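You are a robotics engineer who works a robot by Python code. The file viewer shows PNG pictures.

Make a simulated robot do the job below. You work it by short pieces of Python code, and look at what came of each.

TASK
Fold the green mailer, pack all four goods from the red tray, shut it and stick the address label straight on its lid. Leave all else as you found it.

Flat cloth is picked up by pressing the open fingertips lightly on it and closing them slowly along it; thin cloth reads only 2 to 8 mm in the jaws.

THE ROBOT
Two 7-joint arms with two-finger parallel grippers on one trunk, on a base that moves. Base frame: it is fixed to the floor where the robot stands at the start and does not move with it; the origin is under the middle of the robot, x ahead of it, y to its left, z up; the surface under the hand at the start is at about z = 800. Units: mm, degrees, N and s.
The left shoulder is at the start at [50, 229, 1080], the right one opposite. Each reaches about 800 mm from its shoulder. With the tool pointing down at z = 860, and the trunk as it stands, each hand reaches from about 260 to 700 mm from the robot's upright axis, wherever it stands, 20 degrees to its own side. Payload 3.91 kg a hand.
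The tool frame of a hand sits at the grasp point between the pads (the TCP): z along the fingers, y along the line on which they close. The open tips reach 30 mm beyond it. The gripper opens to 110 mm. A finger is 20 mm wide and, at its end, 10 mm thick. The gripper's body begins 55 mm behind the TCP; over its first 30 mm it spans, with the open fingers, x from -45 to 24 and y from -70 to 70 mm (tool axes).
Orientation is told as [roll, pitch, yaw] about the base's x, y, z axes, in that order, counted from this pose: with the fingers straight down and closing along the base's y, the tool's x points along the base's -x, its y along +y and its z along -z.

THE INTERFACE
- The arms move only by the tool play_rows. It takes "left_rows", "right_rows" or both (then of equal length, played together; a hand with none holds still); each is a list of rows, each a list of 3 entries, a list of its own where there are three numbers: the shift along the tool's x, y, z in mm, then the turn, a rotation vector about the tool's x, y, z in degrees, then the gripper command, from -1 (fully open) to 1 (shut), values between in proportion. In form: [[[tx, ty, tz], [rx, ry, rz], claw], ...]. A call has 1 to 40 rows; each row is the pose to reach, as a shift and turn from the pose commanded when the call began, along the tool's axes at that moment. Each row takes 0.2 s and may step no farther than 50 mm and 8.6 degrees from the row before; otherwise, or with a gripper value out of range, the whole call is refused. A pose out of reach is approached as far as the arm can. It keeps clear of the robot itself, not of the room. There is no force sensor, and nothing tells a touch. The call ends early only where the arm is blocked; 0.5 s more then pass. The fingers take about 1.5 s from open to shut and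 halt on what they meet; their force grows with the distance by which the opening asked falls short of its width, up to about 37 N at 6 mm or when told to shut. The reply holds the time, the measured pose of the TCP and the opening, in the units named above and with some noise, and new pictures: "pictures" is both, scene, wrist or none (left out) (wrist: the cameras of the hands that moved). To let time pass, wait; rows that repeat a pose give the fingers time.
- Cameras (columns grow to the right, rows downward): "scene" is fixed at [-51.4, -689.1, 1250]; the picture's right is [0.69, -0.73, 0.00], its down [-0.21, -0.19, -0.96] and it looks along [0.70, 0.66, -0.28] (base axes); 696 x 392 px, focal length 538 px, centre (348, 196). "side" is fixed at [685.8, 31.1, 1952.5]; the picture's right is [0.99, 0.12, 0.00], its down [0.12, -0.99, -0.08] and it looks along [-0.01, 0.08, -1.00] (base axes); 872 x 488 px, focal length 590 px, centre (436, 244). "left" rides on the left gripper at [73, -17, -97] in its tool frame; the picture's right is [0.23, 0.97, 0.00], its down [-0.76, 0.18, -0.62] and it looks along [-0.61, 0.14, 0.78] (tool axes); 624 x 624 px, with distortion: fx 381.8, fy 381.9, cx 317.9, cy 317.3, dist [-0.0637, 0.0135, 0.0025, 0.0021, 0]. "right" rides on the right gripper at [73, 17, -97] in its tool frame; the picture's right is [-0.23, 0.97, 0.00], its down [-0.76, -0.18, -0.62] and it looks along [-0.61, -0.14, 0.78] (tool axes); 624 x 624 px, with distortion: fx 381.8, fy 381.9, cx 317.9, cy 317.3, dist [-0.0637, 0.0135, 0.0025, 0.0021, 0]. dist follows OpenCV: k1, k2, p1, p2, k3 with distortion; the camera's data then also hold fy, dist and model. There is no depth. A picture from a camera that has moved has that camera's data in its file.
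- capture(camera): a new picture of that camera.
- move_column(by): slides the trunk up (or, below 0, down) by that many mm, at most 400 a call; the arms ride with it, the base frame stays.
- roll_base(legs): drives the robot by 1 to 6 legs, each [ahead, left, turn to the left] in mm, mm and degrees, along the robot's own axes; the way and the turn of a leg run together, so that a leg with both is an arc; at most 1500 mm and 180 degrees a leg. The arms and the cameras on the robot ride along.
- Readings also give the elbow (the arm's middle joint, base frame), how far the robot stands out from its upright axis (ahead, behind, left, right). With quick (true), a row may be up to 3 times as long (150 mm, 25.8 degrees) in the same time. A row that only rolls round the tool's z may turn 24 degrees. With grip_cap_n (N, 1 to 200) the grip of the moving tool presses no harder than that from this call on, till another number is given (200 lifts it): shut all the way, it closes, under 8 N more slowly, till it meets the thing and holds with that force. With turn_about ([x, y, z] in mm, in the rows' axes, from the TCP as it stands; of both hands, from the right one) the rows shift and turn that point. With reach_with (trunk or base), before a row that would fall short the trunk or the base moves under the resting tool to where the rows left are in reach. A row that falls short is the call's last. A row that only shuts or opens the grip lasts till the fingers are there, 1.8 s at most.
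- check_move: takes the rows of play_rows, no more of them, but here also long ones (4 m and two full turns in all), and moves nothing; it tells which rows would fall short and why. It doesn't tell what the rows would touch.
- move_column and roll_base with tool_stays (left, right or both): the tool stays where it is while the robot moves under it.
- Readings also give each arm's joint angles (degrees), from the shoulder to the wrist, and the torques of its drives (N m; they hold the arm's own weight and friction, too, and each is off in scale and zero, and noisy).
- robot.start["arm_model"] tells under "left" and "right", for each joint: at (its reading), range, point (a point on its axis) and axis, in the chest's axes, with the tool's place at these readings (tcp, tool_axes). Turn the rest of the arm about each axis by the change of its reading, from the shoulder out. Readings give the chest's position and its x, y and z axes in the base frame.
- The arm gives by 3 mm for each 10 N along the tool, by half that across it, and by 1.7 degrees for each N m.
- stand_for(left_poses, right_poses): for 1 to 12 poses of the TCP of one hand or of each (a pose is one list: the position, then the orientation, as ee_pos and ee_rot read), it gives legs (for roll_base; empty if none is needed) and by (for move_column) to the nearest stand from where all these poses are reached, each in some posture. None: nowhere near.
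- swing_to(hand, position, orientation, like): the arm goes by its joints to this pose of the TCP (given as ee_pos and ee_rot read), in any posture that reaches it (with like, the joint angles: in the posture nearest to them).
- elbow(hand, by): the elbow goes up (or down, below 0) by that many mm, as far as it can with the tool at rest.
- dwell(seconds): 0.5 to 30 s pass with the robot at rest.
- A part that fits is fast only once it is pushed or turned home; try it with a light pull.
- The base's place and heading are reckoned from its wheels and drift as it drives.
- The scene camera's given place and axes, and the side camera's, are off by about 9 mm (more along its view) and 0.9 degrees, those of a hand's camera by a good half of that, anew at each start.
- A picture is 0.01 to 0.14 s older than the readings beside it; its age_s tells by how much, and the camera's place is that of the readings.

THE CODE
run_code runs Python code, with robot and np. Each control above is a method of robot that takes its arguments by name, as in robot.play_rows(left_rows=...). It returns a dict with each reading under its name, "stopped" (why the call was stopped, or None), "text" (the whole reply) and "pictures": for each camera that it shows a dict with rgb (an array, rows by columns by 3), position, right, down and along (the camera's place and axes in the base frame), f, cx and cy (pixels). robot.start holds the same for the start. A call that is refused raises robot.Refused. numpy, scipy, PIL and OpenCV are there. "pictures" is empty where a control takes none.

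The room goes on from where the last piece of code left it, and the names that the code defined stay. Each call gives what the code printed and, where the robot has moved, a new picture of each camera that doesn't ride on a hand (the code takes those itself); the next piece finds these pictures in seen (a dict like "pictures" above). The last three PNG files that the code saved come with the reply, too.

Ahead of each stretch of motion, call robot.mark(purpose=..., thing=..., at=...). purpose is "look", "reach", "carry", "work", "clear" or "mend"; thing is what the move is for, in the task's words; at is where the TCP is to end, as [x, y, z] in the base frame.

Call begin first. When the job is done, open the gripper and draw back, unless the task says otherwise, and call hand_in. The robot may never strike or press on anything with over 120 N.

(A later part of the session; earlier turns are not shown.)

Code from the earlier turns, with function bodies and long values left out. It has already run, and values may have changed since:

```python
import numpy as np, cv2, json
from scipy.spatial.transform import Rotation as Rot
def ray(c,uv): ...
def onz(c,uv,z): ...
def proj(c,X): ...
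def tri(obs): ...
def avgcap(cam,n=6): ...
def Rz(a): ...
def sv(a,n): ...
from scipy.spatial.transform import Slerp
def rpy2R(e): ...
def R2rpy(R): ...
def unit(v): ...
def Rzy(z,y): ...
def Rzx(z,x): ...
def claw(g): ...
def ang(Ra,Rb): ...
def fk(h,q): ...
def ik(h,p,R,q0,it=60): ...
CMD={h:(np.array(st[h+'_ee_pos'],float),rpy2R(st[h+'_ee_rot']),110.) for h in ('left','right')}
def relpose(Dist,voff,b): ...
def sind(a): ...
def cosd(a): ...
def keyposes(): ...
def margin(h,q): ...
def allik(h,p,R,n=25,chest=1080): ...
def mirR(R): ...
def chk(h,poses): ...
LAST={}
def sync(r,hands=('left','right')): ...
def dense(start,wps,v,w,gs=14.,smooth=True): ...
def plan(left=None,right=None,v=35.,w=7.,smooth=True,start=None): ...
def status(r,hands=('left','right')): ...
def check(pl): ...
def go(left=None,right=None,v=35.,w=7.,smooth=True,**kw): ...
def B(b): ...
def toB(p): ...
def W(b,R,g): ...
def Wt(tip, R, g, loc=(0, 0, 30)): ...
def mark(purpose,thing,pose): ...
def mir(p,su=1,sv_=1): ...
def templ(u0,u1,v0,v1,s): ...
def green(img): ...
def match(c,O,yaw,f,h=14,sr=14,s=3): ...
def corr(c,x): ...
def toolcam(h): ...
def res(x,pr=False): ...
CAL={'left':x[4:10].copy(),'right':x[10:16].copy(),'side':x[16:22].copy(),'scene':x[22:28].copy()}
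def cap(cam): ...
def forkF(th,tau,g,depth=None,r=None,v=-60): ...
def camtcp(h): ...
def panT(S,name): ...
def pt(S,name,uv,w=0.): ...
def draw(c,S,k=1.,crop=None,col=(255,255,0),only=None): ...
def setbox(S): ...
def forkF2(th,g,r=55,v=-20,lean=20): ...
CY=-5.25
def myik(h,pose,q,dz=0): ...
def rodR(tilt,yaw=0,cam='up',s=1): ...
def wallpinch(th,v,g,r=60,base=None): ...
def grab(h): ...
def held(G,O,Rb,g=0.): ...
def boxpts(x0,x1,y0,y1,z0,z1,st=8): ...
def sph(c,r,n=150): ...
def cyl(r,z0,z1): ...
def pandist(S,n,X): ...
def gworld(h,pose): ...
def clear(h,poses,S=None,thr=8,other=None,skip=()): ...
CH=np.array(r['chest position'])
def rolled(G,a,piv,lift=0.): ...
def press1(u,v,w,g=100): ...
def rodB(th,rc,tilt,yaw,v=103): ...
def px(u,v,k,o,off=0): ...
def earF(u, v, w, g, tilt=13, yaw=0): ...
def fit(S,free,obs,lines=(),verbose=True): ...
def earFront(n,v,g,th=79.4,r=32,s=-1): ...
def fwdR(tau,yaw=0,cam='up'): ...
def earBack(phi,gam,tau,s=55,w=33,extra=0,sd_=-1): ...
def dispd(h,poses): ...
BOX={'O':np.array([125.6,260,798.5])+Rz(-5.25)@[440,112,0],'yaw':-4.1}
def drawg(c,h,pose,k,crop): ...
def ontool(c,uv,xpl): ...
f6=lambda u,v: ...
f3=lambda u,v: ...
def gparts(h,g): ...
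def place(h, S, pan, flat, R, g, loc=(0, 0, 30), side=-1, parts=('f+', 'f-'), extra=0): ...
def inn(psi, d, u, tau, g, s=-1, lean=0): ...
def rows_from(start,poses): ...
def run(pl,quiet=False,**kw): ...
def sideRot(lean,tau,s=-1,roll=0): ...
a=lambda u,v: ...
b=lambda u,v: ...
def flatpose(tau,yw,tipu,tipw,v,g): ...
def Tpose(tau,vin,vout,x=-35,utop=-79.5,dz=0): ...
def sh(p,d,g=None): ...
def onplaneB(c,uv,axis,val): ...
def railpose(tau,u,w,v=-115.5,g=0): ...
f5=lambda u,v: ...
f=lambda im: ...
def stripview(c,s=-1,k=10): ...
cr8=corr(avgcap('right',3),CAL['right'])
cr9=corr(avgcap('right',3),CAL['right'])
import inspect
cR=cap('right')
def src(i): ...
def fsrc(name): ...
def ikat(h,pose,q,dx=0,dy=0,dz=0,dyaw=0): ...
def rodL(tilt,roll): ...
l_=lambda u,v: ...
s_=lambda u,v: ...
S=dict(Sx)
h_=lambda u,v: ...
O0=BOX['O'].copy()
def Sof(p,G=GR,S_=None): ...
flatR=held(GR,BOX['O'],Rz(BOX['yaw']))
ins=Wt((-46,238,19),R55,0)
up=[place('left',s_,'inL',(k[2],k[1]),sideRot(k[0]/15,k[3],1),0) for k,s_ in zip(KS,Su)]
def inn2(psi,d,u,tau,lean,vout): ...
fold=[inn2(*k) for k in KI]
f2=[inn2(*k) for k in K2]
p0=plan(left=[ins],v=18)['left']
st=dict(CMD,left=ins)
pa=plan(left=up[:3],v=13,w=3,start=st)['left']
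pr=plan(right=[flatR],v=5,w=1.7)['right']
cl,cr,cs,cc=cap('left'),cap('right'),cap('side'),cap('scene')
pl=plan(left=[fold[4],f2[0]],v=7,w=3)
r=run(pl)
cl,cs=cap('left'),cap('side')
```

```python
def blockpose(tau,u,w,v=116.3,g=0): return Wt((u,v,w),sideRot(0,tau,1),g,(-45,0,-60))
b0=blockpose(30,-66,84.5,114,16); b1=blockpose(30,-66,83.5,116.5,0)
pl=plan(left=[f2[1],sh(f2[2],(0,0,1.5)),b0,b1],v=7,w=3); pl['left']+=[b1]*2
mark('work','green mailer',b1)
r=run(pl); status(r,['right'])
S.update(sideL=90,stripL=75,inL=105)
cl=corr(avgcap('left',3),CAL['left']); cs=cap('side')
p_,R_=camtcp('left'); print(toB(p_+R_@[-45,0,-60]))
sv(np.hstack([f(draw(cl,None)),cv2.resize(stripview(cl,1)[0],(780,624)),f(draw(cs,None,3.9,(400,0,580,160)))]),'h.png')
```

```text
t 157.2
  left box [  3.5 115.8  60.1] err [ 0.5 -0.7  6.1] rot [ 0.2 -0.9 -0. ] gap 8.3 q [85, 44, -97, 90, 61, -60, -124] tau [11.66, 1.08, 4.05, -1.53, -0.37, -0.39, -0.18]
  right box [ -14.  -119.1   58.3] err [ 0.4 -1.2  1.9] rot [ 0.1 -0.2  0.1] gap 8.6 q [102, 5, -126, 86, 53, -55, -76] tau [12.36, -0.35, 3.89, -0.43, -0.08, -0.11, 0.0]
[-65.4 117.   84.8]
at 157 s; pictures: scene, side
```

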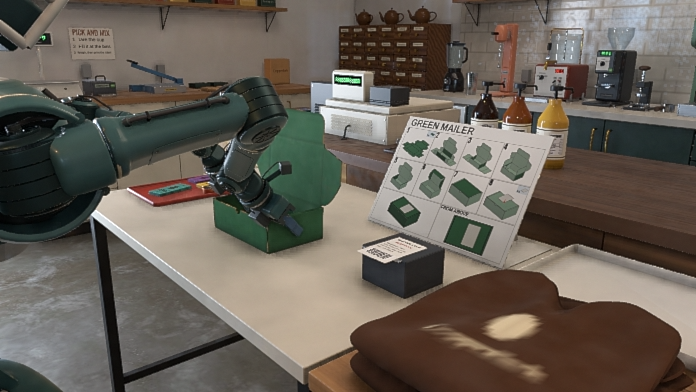

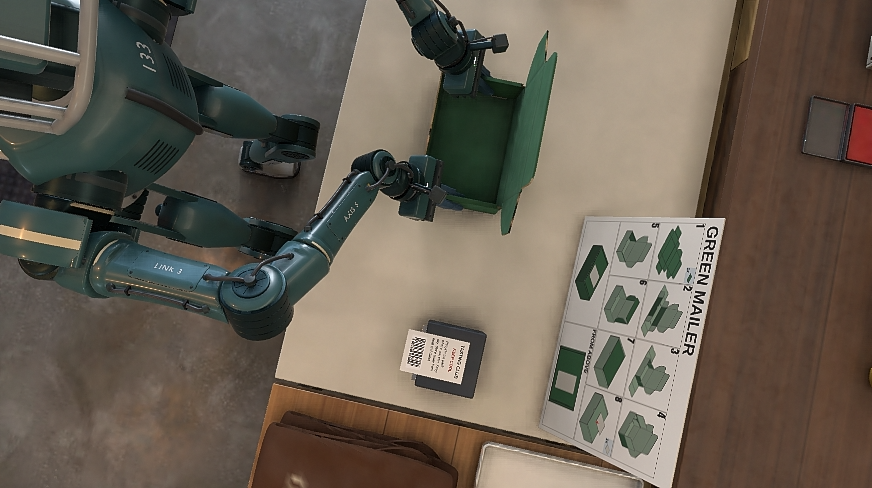

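```python
clA=cl
sv(np.hstack([f(draw(cl,None)),cv2.resize(stripview(cl,1)[0],(600,480)).repeat(1,0)[np.linspace(0,479,624).astype(int)],f(draw(cs,None,3.9,(400,0,580,160)))]),'h.png')
sv(np.hstack([stripview(cr8)[0],stripview(cr9)[0],stripview(cl,1)[0][:,::-1]]),'g.png')
```

```text
at 157 s; pictures: h.png, g.png
```

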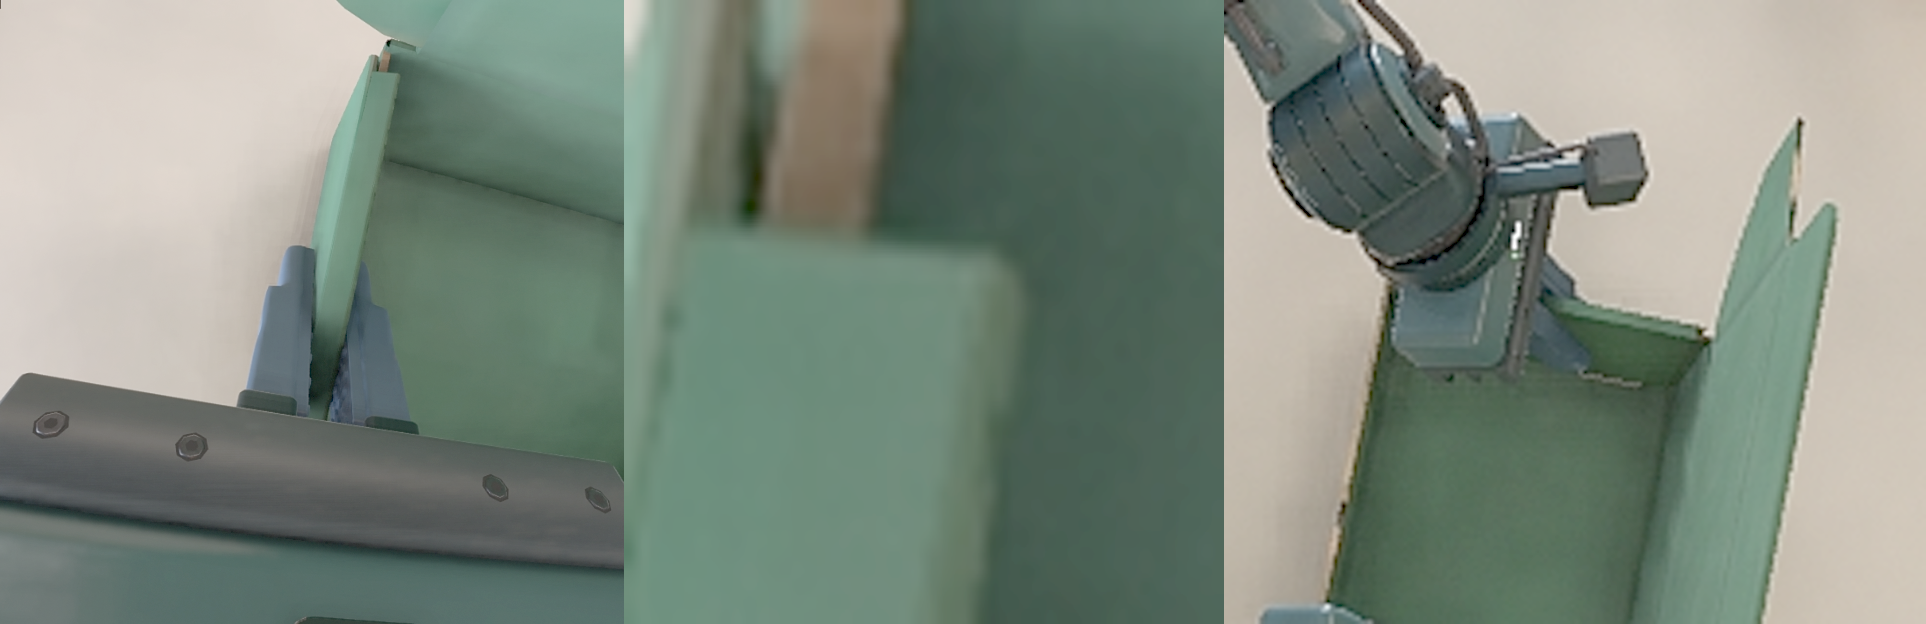

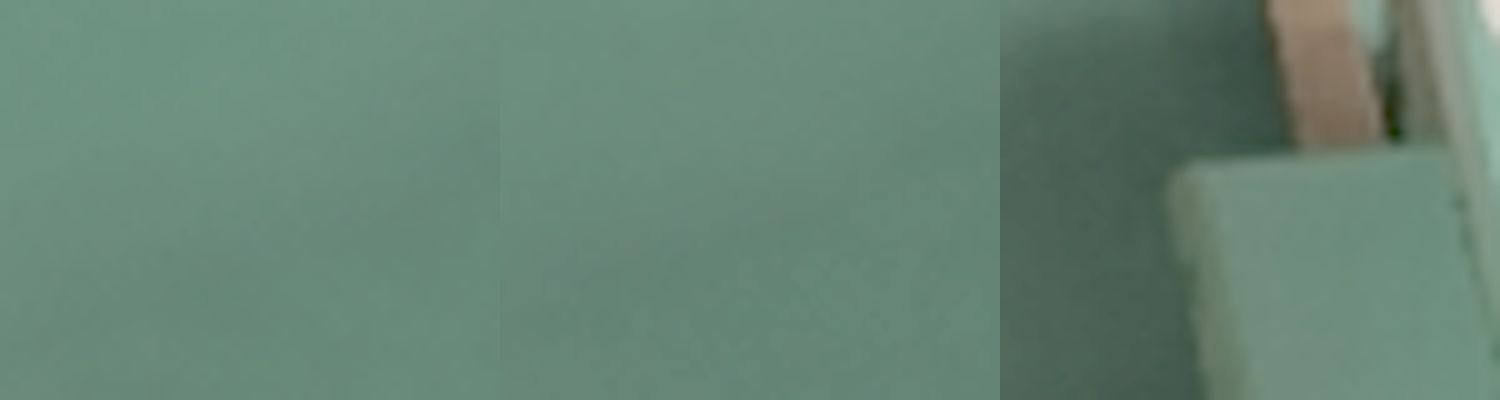

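```python
b2=blockpose(30,-66,80,116.3,0); b3=blockpose(30,-66,76.5,116.3,0)
mark('work','green mailer',b3)
r=run({'left':[b1,b2,b3,b3,b3]},grip_cap_n=8); status(r,['right'])
cl=corr(avgcap('left',3),CAL['left']); cs=corr(avgcap('side',3),CAL['side'])
p_,R_=camtcp('left'); print(toB(p_+R_@[-45,0,-60]))
clB=cl
sv(np.hstack([stripview(clA,1)[0],stripview(cl,1)[0],f(draw(cs,None,5,(430,50,550,130)))]),'h.png')
```

```text
t 158.2
  left box [  2.7 117.5  53.3] err [-0.2  1.2  6.3] rot [ 0.5 -0.4  0.1] gap 9.5 q [85, 44, -98, 89, 61, -60, -124] tau [12.29, 1.48, 4.68, -1.29, -0.31, -0.22, -0.13]
  right box [ -14.  -119.1   58.3] err [ 0.4 -1.2  1.9] rot [ 0.1 -0.2  0.1] gap 8.6 q [102, 5, -126, 86, 53, -55, -76] tau [12.3, -0.3, 3.84, -0.55, -0.13, -0.16, 0.03]
[-65.7 116.8  79.4]
at 158 s; pictures: scene, side, h.png
```

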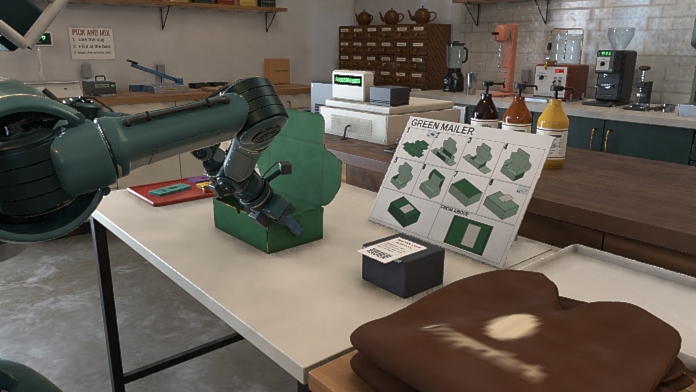

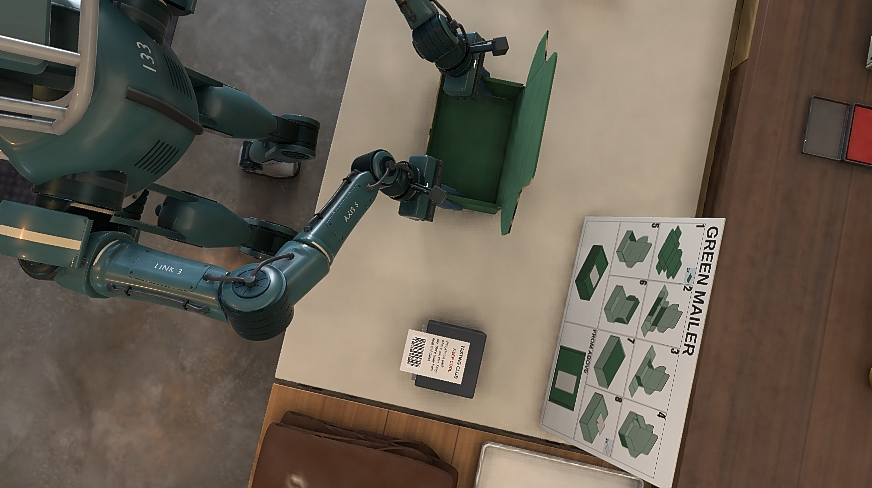

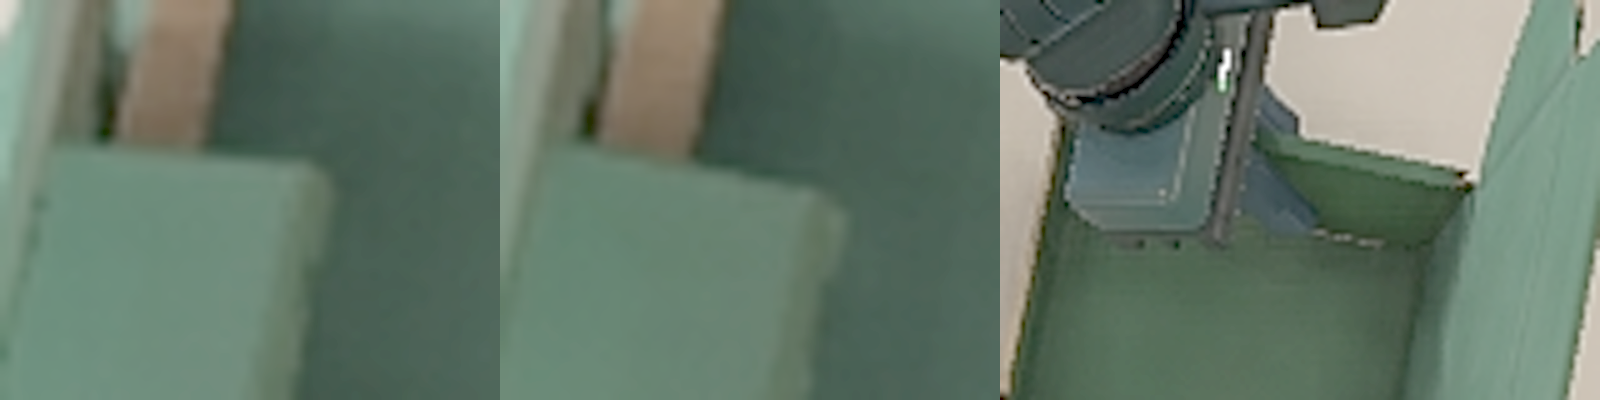

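```python
b4=blockpose(30,-66,73,116.3,0); b5=blockpose(30,-66,69.5,116.3,0)
mark('work','green mailer',b5)
r=run({'left':[b4,b5,b5]}); status(r,['right'])
cl=corr(avgcap('left',3),CAL['left']); cs=corr(avgcap('side',3),CAL['side'])
p_,R_=camtcp('left'); print(toB(p_+R_@[-45,0,-60]))
clC=cl
sv(np.hstack([stripview(clB,1)[0],stripview(cl,1)[0],f(draw(cs,None,5,(430,50,550,130)))]),'h.png')
```

```text
t 158.9
  left box [  3.2 115.5  49.8] err [ 0.2 -0.8  9.8] rot [0.4 0.2 0. ] gap 9.5 q [84, 44, -98, 89, 61, -60, -125] tau [7.54, 1.02, 0.96, -1.28, -0.26, -0.34, -0.06]
  right box [ -14.1 -119.1   58.3] err [ 0.3 -1.2  1.9] rot [ 0.1 -0.2  0.1] gap 8.6 q [102, 5, -126, 86, 53, -55, -76] tau [12.78, 0.01, 4.03, 0.12, -0.03, -0.21, 0.02]
[-66.  117.9  76.6]
at 159 s; pictures: scene, side, h.png
```

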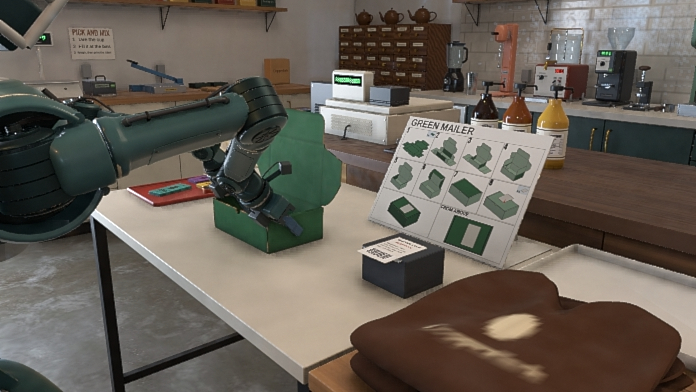

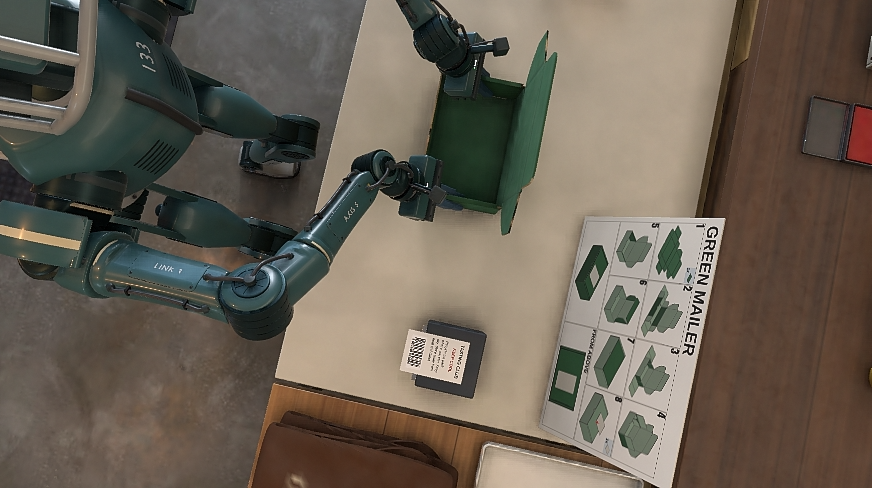

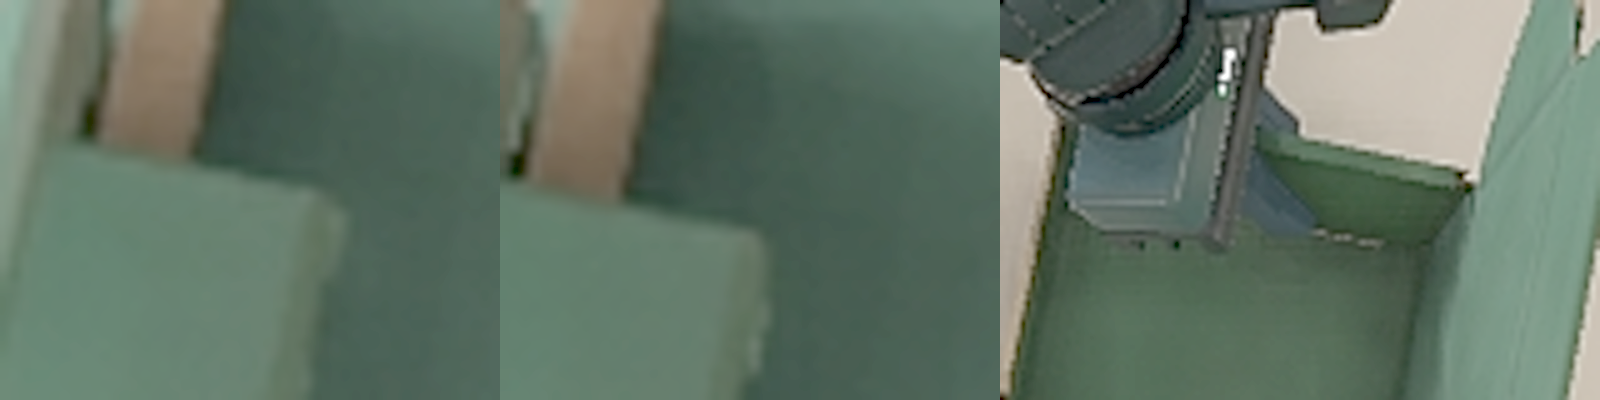

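```python
for c_ in (clA,clB,clC):
    o=[]
    for dw in (0,1,2.4):
        a=proj(c_,B((73,119.5,78)))[0]; b_=proj(c_,B((73,113,78+dw)))[0]; o.append(round(np.degrees(np.arctan2(*(b_-a)[::-1])),1))
    print(o)
b6=blockpose(30,-66,84,116.3,0); b7=blockpose(30,-66,90,113.5,26)
mark('work','mailer: check that the left inner wall is latched',b7)
r=run({'left':[blockpose(30,-66,77,116.3,0),b6]},quiet=True)
r=run({'left':[blockpose(30,-66,87,115,13),b7,b7]},grip_cap_n=200); status(r,['right'])
cl=corr(avgcap('left',3),CAL['left']); cs=corr(avgcap('side',3),CAL['side']); cc=cap('scene')
sv(np.hstack([f(draw(cl,None)),f(draw(cs,None,3.12,(410,30,580,230))),f(draw(cc,None,3.9,(190,100,360,260)))]),'h.png')
sv(np.hstack([stripview(clC,1)[0],stripview(cl,1)[0]]),'g.png')
```

```text
[np.float64(15.8), np.float64(11.2), np.float64(5.0)]
[np.float64(16.0), np.float64(11.1), np.float64(4.6)]
[np.float64(16.4), np.float64(11.3), np.float64(4.7)]
t 160.3
  left box [  4.1 116.   59.7] err [ 1.1  2.5 -0.8] rot [ 0.8 -0.2  0.2] gap 25.4 q [86, 44, -97, 90, 61, -61, -124] tau [18.97, -0.05, 8.78, 0.54, -0.45, 0.24, 0.01]
  right box [ -15.4 -118.9   56.6] err [-1.1 -0.9  0.2] rot [ 0.  -0.2  0.2] gap 8.6 q [102, 5, -126, 86, 53, -55, -76] tau [12.5, 0.21, 3.63, -0.48, -0.03, -0.24, -0.05]
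at 160 s; pictures: scene, side, h.png, g.png
```

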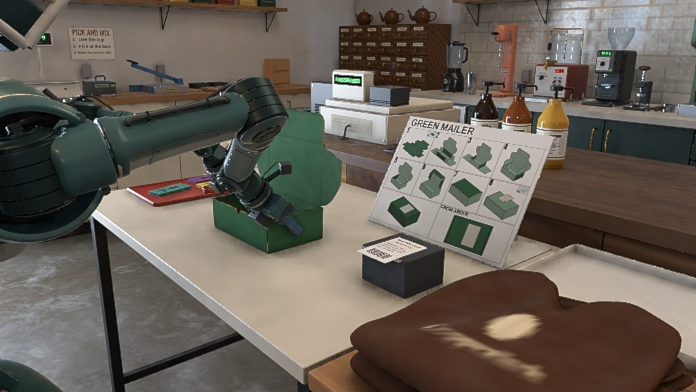

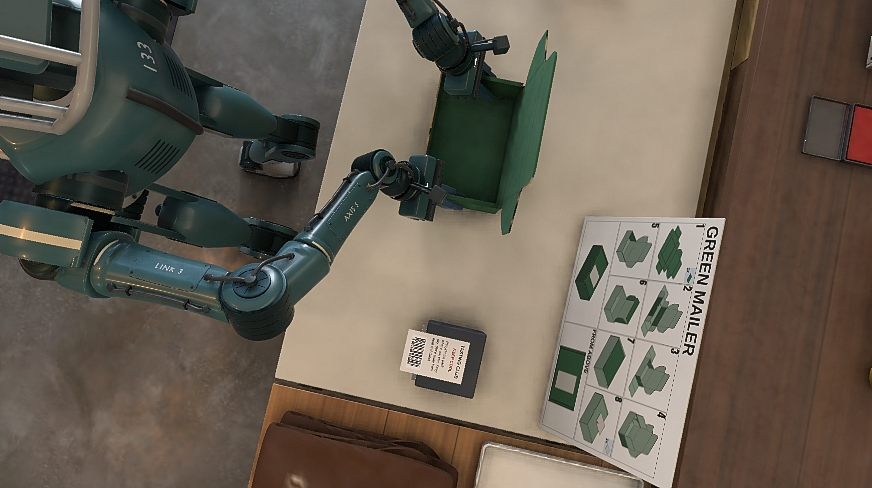

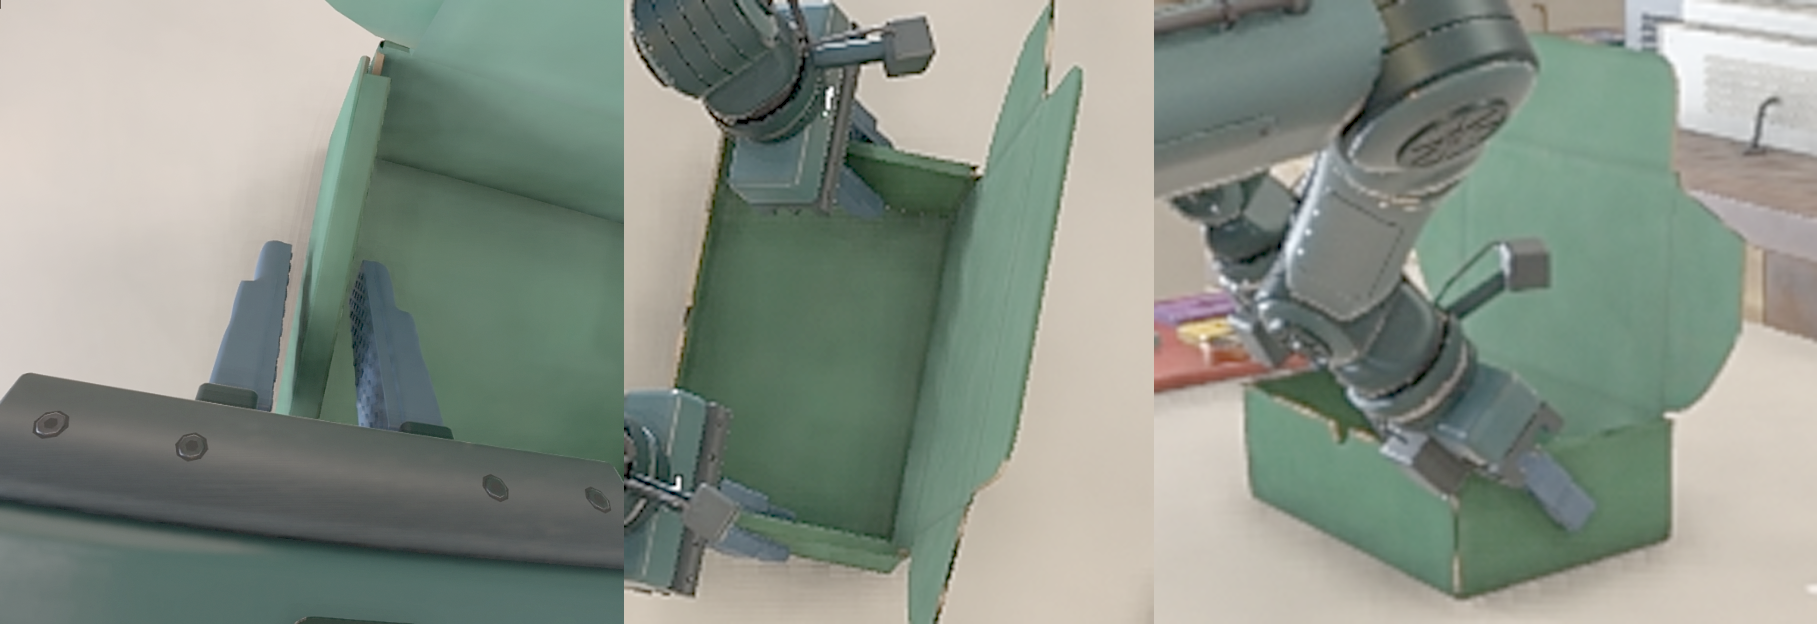

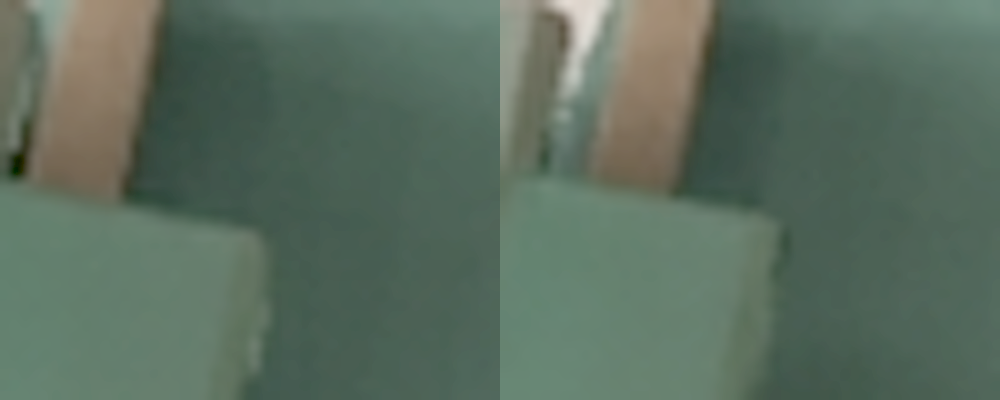

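```python
cr=corr(avgcap('right',4),CAL['right'])
def Bo(b,O): return O+Rz(BOX['yaw'])@np.array(b,float)
def sview(c,O,s,k=12):
    uv=proj(c,Bo((73,s*116,78),O))[0].round().astype(int); uv=np.clip(uv,[25,15],[598,598])
    o=[]
    for dw in (0,1,2,3):
        a=proj(c,Bo((73,s*119.5,78),O))[0]; b_=proj(c,Bo((73,s*113,78+dw),O))[0]; d=b_-a; o.append(round(float(np.degrees(np.arctan(d[1]/d[0]))),1))
    print(uv,o)
    return f(draw(c,None,k,(uv[0]-20,uv[1]-15,uv[0]+20,uv[1]+20)))
O1=O0+Rz(BOX['yaw'])@[0,-2.4,0]
sv(np.vstack([np.hstack([sview(cr8,O1,-1),sview(cr9,O1,-1),sview(cR,O1,-1),sview(cr,BOX['O'],-1)]),np.hstack([sview(clA,BOX['O'],1),sview(clB,BOX['O'],1),sview(clC,BOX['O'],1),sview(cl,BOX['O'],1)])]),'h.png')
```

```text
[246  15] [-17.7, -10.1, -2.8, 3.9]
[252  15] [-17.6, -10.0, -2.7, 4.1]
[264  29] [-16.1, -8.7, -1.6, 5.0]
[254  31] [-16.4, -9.0, -1.9, 4.6]
[391  76] [15.8, 11.2, 6.7, 2.6]
[400  61] [16.0, 11.1, 6.4, 2.0]
[411  51] [16.4, 11.3, 6.5, 2.1]
[387  75] [15.7, 11.2, 6.9, 2.8]
at 160 s; pictures: h.png
```

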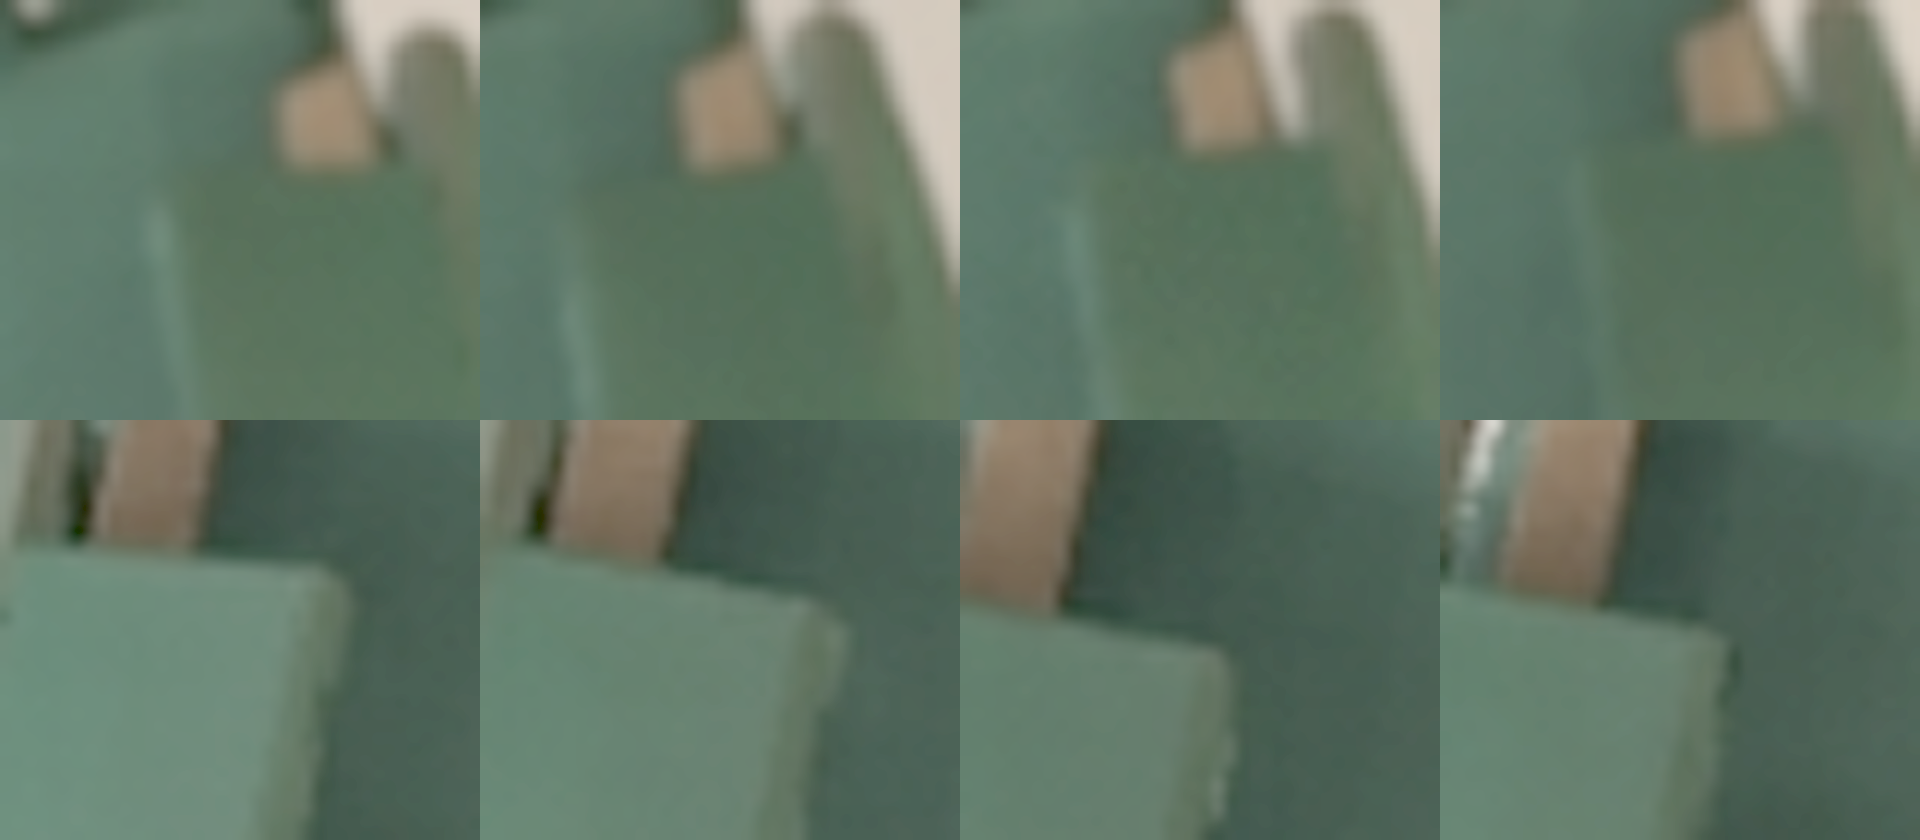

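```python
S.update(stripL=80,inL=100,stripR=80,inR=100,ebL=90,sideL=90)
r=LAST['r']; qR=np.array(r['right_joint angles']); qL=np.array(r['left_joint angles']); print(r['chest position'],r['robot x, y, heading'])
def tipw(p,R,g=0): return (np.array(p,float)-R@[0,0,30],R,g)
goods={'peru':((753,834),12),'purple':((915,882),0),'yellow':((900,805),-18),'tin':((810,745),0)}
def walk(h,pa,pb,q,dx,dy,dz=0,n=8):
    sl=Slerp([0,1],Rot.from_matrix([pa[1],pb[1]]))
    for t in np.linspace(0,1,n): q,e,a_,pts=ikat(h,(pa[0]*(1-t)+pb[0]*t,sl(t).as_matrix()),q,dx,dy,dz)
    return q,e,a_
from scipy.spatial.transform import Slerp
for dx,dy in [(100,290),(120,290),(120,330)]:
    print('stand',dx,dy)
    ride=Rz(CY)@[dx,dy,0]; pl0=(CMD['left'][0]+ride,CMD['left'][1]); pr0=(CMD['right'][0]+ride,CMD['right'][1])
    for tau in (10,20):
        o=[]
        for k,(xy,yw) in goods.items():
            q,e,a_=walk('left',pl0,tipw((*xy,806),fwdR(tau,yw)),qL,dx,dy); o.append((k,round(e),int(q[3]),round(margin('left',q).min())))
        q,e,a_=walk('left',pl0,Wt((10,-40,6),fwdR(tau),0),qL,dx,dy); o.append(('box',round(e),np.round(q).astype(int).tolist()))
        print('  ',tau,o)
    for side in (1,-1):
        Rlab=Rzx(Rz(-6)@[cosd(18),0,-sind(18)],Rz(-6)@[0,side,0])
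        q,e,a_=walk('right',pr0,tipw((672,-82,872),Rlab),qR,dx,dy,n=14); print('   label cam',side,round(e),round(a_),np.round(q))
        q,e,a_=walk('right',tipw((672,-82,872),Rlab),tipw(B((-42,0,90)),Rlab),q,dx,dy,n=14); print('     lid',round(e),round(a_),np.round(q))
```

```text
[126.6, 261.7, 1098.7] [125.6, 258.4, -5.2]
stand 100 290
   10 [('peru', 0, 104, 37), ('purple', 0, 48, 5), ('yellow', 0, 59, 0), ('tin', 0, 90, 38), ('box', 136, [78, -23, -87, 23, 69, -80, -120])]
   20 [('peru', 0, 112, 31), ('purple', 0, 64, 15), ('yellow', 0, 71, 5), ('tin', 0, 100, 43), ('box', 70, [76, -23, -89, 40, 58, -79, -108])]
   label cam 1 0 0 [ 18. 100. -61.  95. -92. -25. -81.]
     lid 52 7 [ -66.  147.   31.  140.   -1.  -95. -131.]
   label cam -1 0 0 [ 19. 100. -61.  95. -92. -25.  99.]
     lid 0 0 [ 10.  40. -43. 139. -24. -74. -30.]
stand 120 290
   10 [('peru', 0, 109, 35), ('purple', 0, 57, 10), ('yellow', 0, 67, 3), ('tin', 0, 96, 38), ('box', 87, [78, -23, -89, 34, 69, -82, -113])]
   20 [('peru', 0, 117, 27), ('purple', 0, 71, 18), ('yellow', 0, 78, 8), ('tin', 0, 105, 39), ('box', 47, [76, -23, -90, 46, 58, -81, -103])]
   label cam 1 0 0 [ 13. 104. -61.  98. -90. -30. -82.]
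     lid 60 9 [ -66.  147.   30.  143.   -2. -100. -130.]
   label cam -1 0 0 [ 18. 103. -65.  98. -91. -29.  98.]
     lid 0 0 [  5.  40. -43. 142. -27. -74. -30.]
stand 120 330
   10 [('peru', 0, 111, 33), ('purple', 0, 62, 16), ('yellow', 0, 69, 9), ('tin', 0, 96, 37), ('box', 195, [78, -23, -87, 21, 68, -80, -117])]
   20 [('peru', 0, 118, 25), ('purple', 0, 75, 25), ('yellow', 0, 80, 15), ('tin', 0, 105, 39), ('box', 146, [76, -23, -89, 35, 56, -80, -106])]
   label cam 1 0 0 [   8.  103.  -58.   88. -102.  -32.  -67.]
     lid 12 2 [ -66.  147.   20.  144.   -9.  -95. -127.]
   label cam -1 0 0 [   6.  103.  -56.   88. -101.  -33.  112.]
     lid 0 0 [ 10.  56. -46. 144. -23. -72. -16.]
at 160 s; pictures: none, as the robot has not moved
```

```python
pL=CMD['left']; pR=CMD['right']
SH=np.array([20,75,0.])
DX,DY=120,265; ride=Rz(CY)@[DX,DY,0]
lookL=tipw((742,812,1010),fwdR(36,0),72); l_end=(lookL[0]-ride,lookL[1],72.)
l1=(pL[0]+pL[1]@[0,0,-72]+[0,0,6],pL[1],26.)
pa=plan(left=[l1,l_end],v=26,w=4)['left']
r1=sh(pR,SH); pb=plan(right=[sh(pR,SH/2+[0,0,1.5]),r1],v=15)['right']
r2=sh(r1,(0,0,0),26); r3=(r2[0]+r2[1]@[0,0,-70]+[0,0,10],r2[1],26.)
restR=tipw(CH*[1,1,0]+Rz(CY)@[410,-250,0]+[0,0,965],fwdR(25,-5),10)
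pc=plan(right=[r3,restR],v=36,w=5,start=dict(CMD,right=r2))['right']
Rr_=[pR]*3+pb+[r2,r2]+pc
pl={'left':pa+[pa[-1]]*(len(Rr_)-len(pa)),'right':Rr_}
print(len(pa),len(pb),len(pc),check(pl))
On=B(SH); Sn=dict(S,x=On[0],y=On[1])
Ss=[S]*3+[Sof(p) for p in pb]+[Sn]*(2+len(pc))
print(clear('left',pl['left'],Ss,10)); print(clear('right',pc,Sn,8),dispd('right',pc))
for h,p in (('left',l_end),('right',restR)):
    ps=[(p[0]+ride*t,p[1],p[2]) for t in np.linspace(0,1,9)]; print(h,clear(h,ps,Sn,40),dispd(h,ps))
def Wn(tip,R,g=0): return tipw(On+Rz(BOX['yaw'])@np.array(tip,float),R,g)
for tau in (12,):
    for k,(xy,yw) in goods.items():
        q,e,a_=walk('left',lookL,tipw((*xy,806),fwdR(tau,yw)),np.array([80,50,-90,110,55,-65,-120.]),DX,DY); print(k,round(e),np.round(q))
    for v_ in (55,-30):
        q,e,a_=walk('left',lookL,Wn((5,v_,6),fwdR(tau,-5)),np.array([80,50,-90,110,55,-65,-120.]),DX,DY,n=16); print('box',v_,round(e),np.round(q))
```

```text
12 7 15 True
f-/efL 8@0[0-0]; f-/ebL 8@0[0-0]; f-/sideL 5@0[0-1]; f-/stripL 5@0[0-1]
f-/stripR 7@1[0-1]; f-/inR 7@0[0-1] 165
left clear 564
right clear 155
peru 0 [  70.   71.  -81.  109.   70.  -76. -123.]
purple 0 [  78.   48.  -84.   57.   82.  -72. -165.]
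yellow 0 [  79.   47.  -86.   68.   83.  -71. -172.]
tin 0 [  78.   54.  -88.   98.   73.  -75. -129.]
box 55 0 [  83.   10.  -96.   84.   72.  -79. -104.]
box -30 0 [  81.   -6.  -94.   67.   71.  -81. -105.]
at 160 s; pictures: scene, side
```

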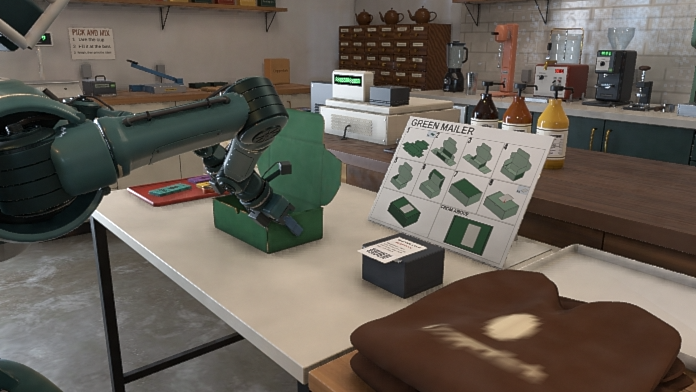

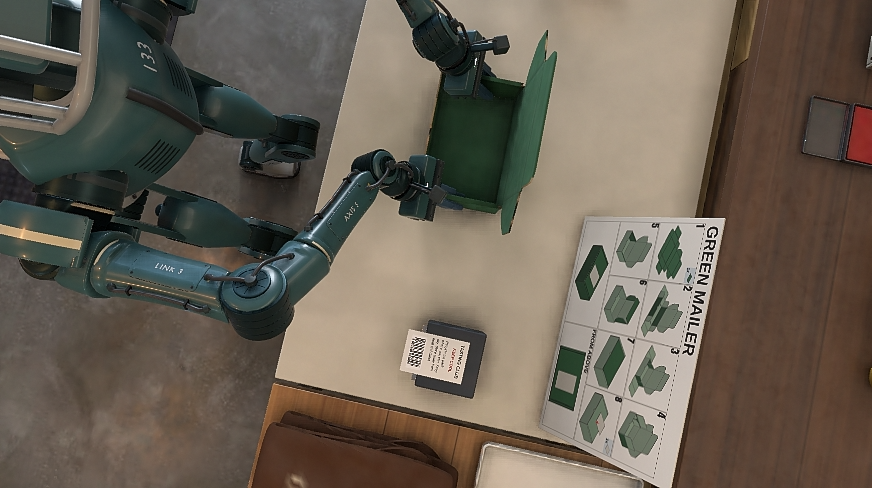

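```python
robot.mark(purpose='carry',thing='green mailer',at=r1[0].round(1).tolist())
n1=3+len(pb)
r=run({h:pl[h][:n1] for h in pl},quiet=True)
mark('clear','green mailer',restR)
r=run({h:pl[h][n1:] for h in pl})
BOX['O']=On; S=dict(Sn)
cs=cap('side'); cl_a=cap('left')
sv(np.hstack([draw(cl_a,S),draw(cs,S,2.6,(370,0,620,240))]),'h.png')
```

```text
t 166.7
  left box [-171.3  220.5  234.3] err [-1.5 -2.  -1.5] rot [ 0.7 -0.   0.1] gap 72.2 q [102, 82, -84, 130, 74, -82, -126] tau [8.69, -2.38, 7.65, -0.99, -0.52, 0.26, 0.03]
  right box [-199.8 -364.9  192.9] err [ 2.   1.  -0.8] rot [-0.   0.   0.3] gap 9.6 q [133, 66, -123, 134, 84, -73, -114] tau [7.49, -5.51, 5.44, -1.08, -0.53, -0.01, 0.14]
at 167 s; pictures: scene, side, h.png
```

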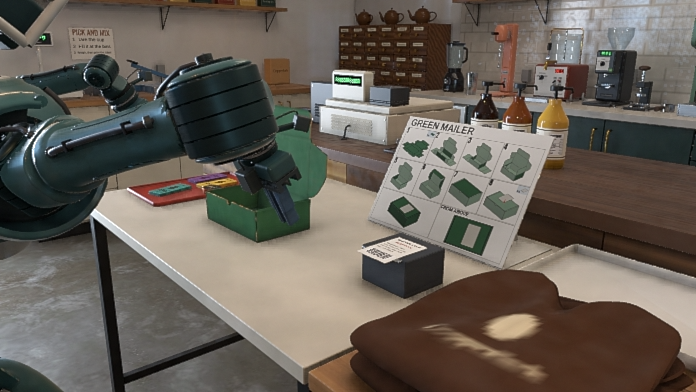

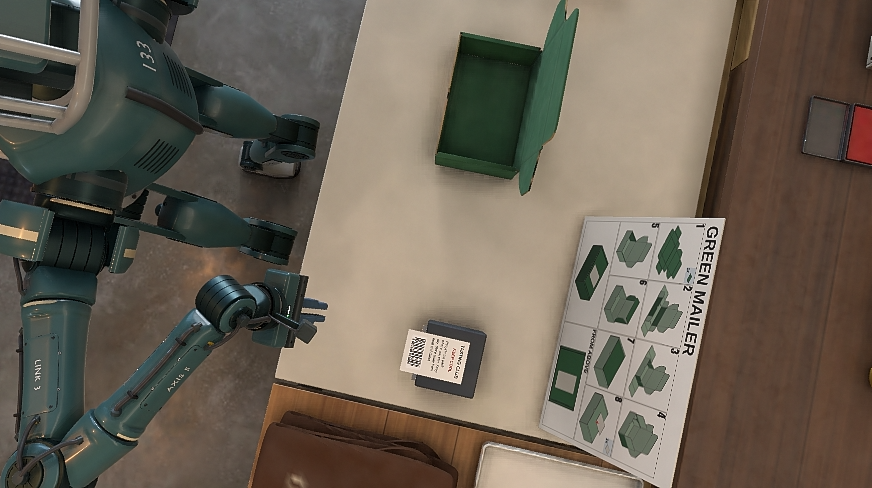

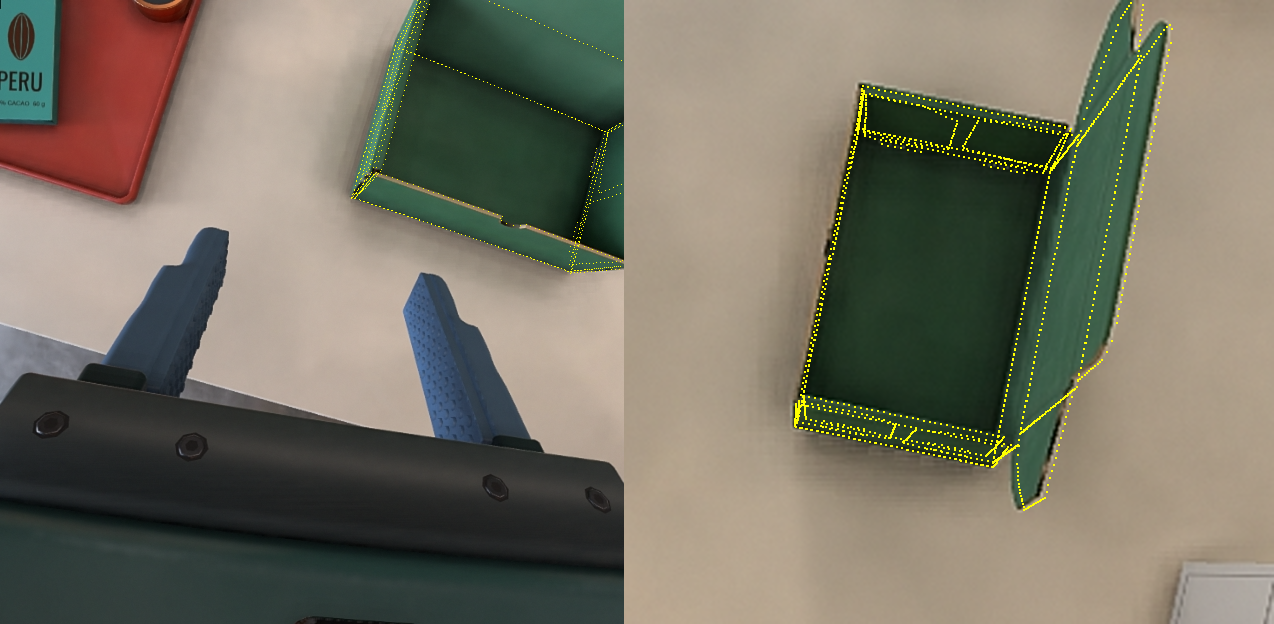

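```python
cc=cap('scene')
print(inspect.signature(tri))
def rel(p): return np.round(Rz(-CY)@(np.array(p)-CH*[1,1,0]))
for uv in [(12,365),(45,378),(62,391)]:
    d=ray(cc,[uv])[0]
    print(uv,[ (rel(cc['position']+d*t).tolist(), np.round(proj(cs,cc['position']+d*t)[0]).tolist()) for t in (900,1000,1100,1200)])
for z in (400,500,600,700): print(z,rel(onz(cs,[(319,135)],z)[0]),rel(onz(cs,[(296,243)],z)[0]),rel(onz(cs,[(248,225)],z)[0]))
for z in (800,900,1000,1100): print(z,rel(onz(cs,[(202,120)],z)[0]))
print(LAST['r']['text'])
sv(f(draw(cs,None,4,(100,40,360,290))),'h.png')
```

```text
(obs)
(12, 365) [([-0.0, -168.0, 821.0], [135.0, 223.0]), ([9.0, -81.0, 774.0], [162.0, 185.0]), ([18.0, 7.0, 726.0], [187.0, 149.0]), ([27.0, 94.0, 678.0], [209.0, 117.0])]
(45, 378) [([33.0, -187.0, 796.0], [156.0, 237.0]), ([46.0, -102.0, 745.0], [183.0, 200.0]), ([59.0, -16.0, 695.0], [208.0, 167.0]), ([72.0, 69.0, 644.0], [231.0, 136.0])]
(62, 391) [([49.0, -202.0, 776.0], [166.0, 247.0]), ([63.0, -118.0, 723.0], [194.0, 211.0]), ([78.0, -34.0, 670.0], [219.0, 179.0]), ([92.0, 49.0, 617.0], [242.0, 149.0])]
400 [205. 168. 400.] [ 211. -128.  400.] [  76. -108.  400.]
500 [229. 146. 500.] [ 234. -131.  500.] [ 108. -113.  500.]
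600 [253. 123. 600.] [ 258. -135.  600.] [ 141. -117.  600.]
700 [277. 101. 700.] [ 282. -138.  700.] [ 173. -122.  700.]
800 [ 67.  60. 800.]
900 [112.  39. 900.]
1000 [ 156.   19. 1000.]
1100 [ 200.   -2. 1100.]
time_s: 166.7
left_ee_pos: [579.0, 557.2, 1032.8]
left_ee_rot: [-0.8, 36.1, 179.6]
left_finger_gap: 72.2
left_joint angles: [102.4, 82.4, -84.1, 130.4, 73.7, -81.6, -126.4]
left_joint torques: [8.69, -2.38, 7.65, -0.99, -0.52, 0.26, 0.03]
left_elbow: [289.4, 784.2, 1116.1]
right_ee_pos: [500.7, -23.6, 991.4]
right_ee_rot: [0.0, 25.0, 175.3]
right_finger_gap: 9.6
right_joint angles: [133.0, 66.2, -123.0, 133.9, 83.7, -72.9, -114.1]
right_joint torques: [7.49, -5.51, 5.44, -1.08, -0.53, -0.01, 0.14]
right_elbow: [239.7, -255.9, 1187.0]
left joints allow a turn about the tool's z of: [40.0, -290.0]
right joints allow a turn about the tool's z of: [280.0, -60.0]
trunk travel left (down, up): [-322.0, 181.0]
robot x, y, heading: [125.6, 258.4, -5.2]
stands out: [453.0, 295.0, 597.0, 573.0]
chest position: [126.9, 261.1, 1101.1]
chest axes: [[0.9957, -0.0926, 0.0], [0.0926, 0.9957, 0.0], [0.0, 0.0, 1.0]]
at 167 s; pictures: h.png
```

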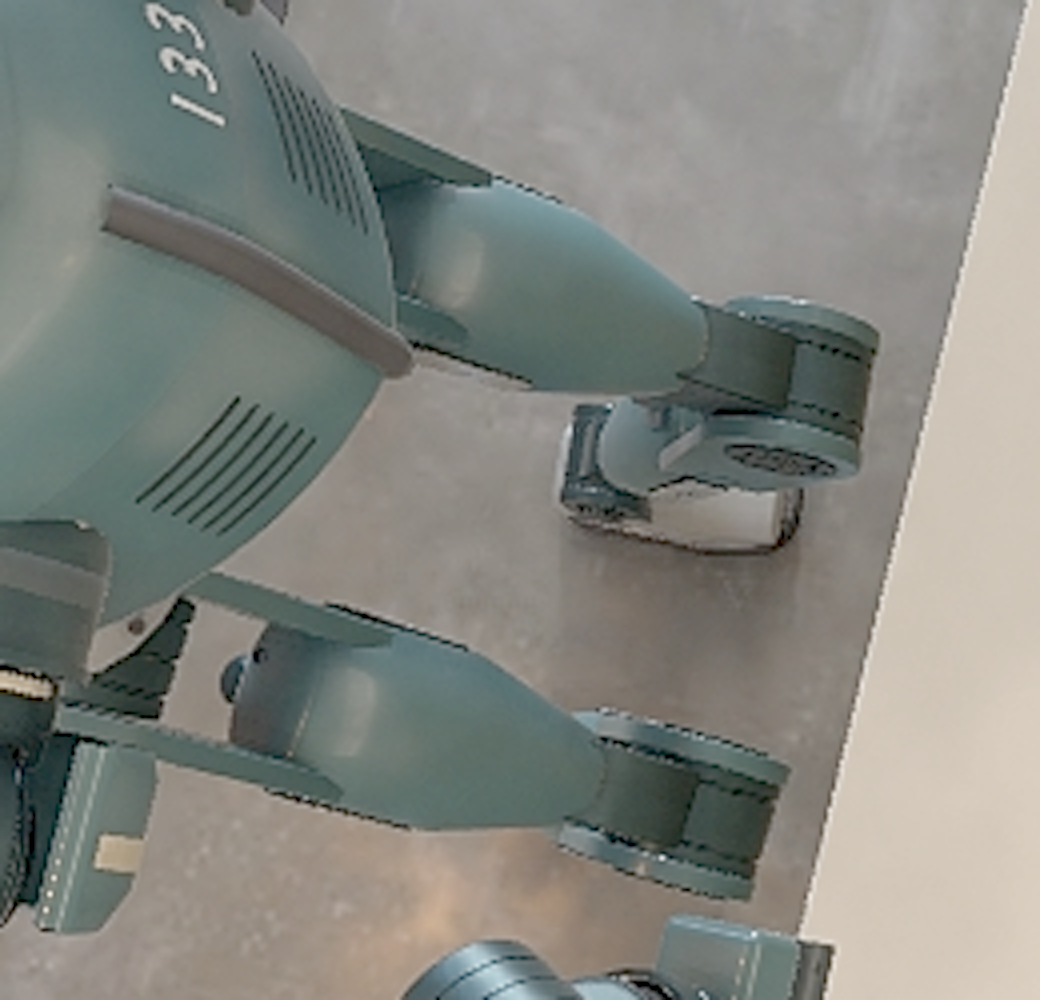

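```python
robot.mark(purpose='reach',thing='goods in the red tray',at=lookL[0].round(1).tolist())
r=robot.roll_base(legs=[[120,270,0]]); LAST['r']=r
print(r['stopped']); print(r['text'])
sync(r,['left','right']); print({h:(np.round(CMD[h][0]),CMD[h][2]) for h in CMD})
CH=np.array(r['chest position']); CY=r['robot x, y, heading'][2]
cl_b=corr(avgcap('left',3),CAL['left']); cr_b=cap('right'); cs=cap('side')
sv(draw(cl_b,S,1.6),'h.png'); sv(np.hstack([draw(cr_b,S),draw(cs,S,2.6,(370,0,620,240))]),'g.png')
```

```text
None
time_s: 169.8
left_ee_pos: [723.5, 817.9, 1033.6]
left_ee_rot: [-0.8, 36.1, 179.7]
left_finger_gap: 72.2
left_joint angles: [102.4, 82.4, -84.1, 130.4, 73.7, -81.6, -126.4]
left_joint torques: [8.96, -2.31, 7.56, -0.9, -0.58, 0.24, 0.06]
left_elbow: [425.3, 1043.8, 1116.7]
right_ee_pos: [645.6, 236.5, 991.5]
right_ee_rot: [0.1, 25.0, 175.4]
right_finger_gap: 9.6
right_joint angles: [132.9, 66.1, -123.0, 133.9, 83.6, -73.0, -113.9]
right_joint torques: [7.96, -4.66, 5.44, -0.75, -0.5, 0.13, 0.08]
right_elbow: [383.2, 1.8, 1187.6]
trunk travel left (down, up): [-321.0, 182.0]
robot x, y, heading: [272.8, 519.5, -5.5]
stands out: [453.0, 295.0, 596.0, 573.0]
chest position: [269.3, 521.4, 1100.8]
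chest axes: [[0.9959, -0.0905, 0.0], [0.0905, 0.9959, 0.0003], [0.0, -0.0003, 1.0]]
{'left': (array([ 724.,  818., 1034.]), 72.0), 'right': (array([646., 236., 992.]), 10.0)}
at 170 s; pictures: scene, side, h.png, g.png
```

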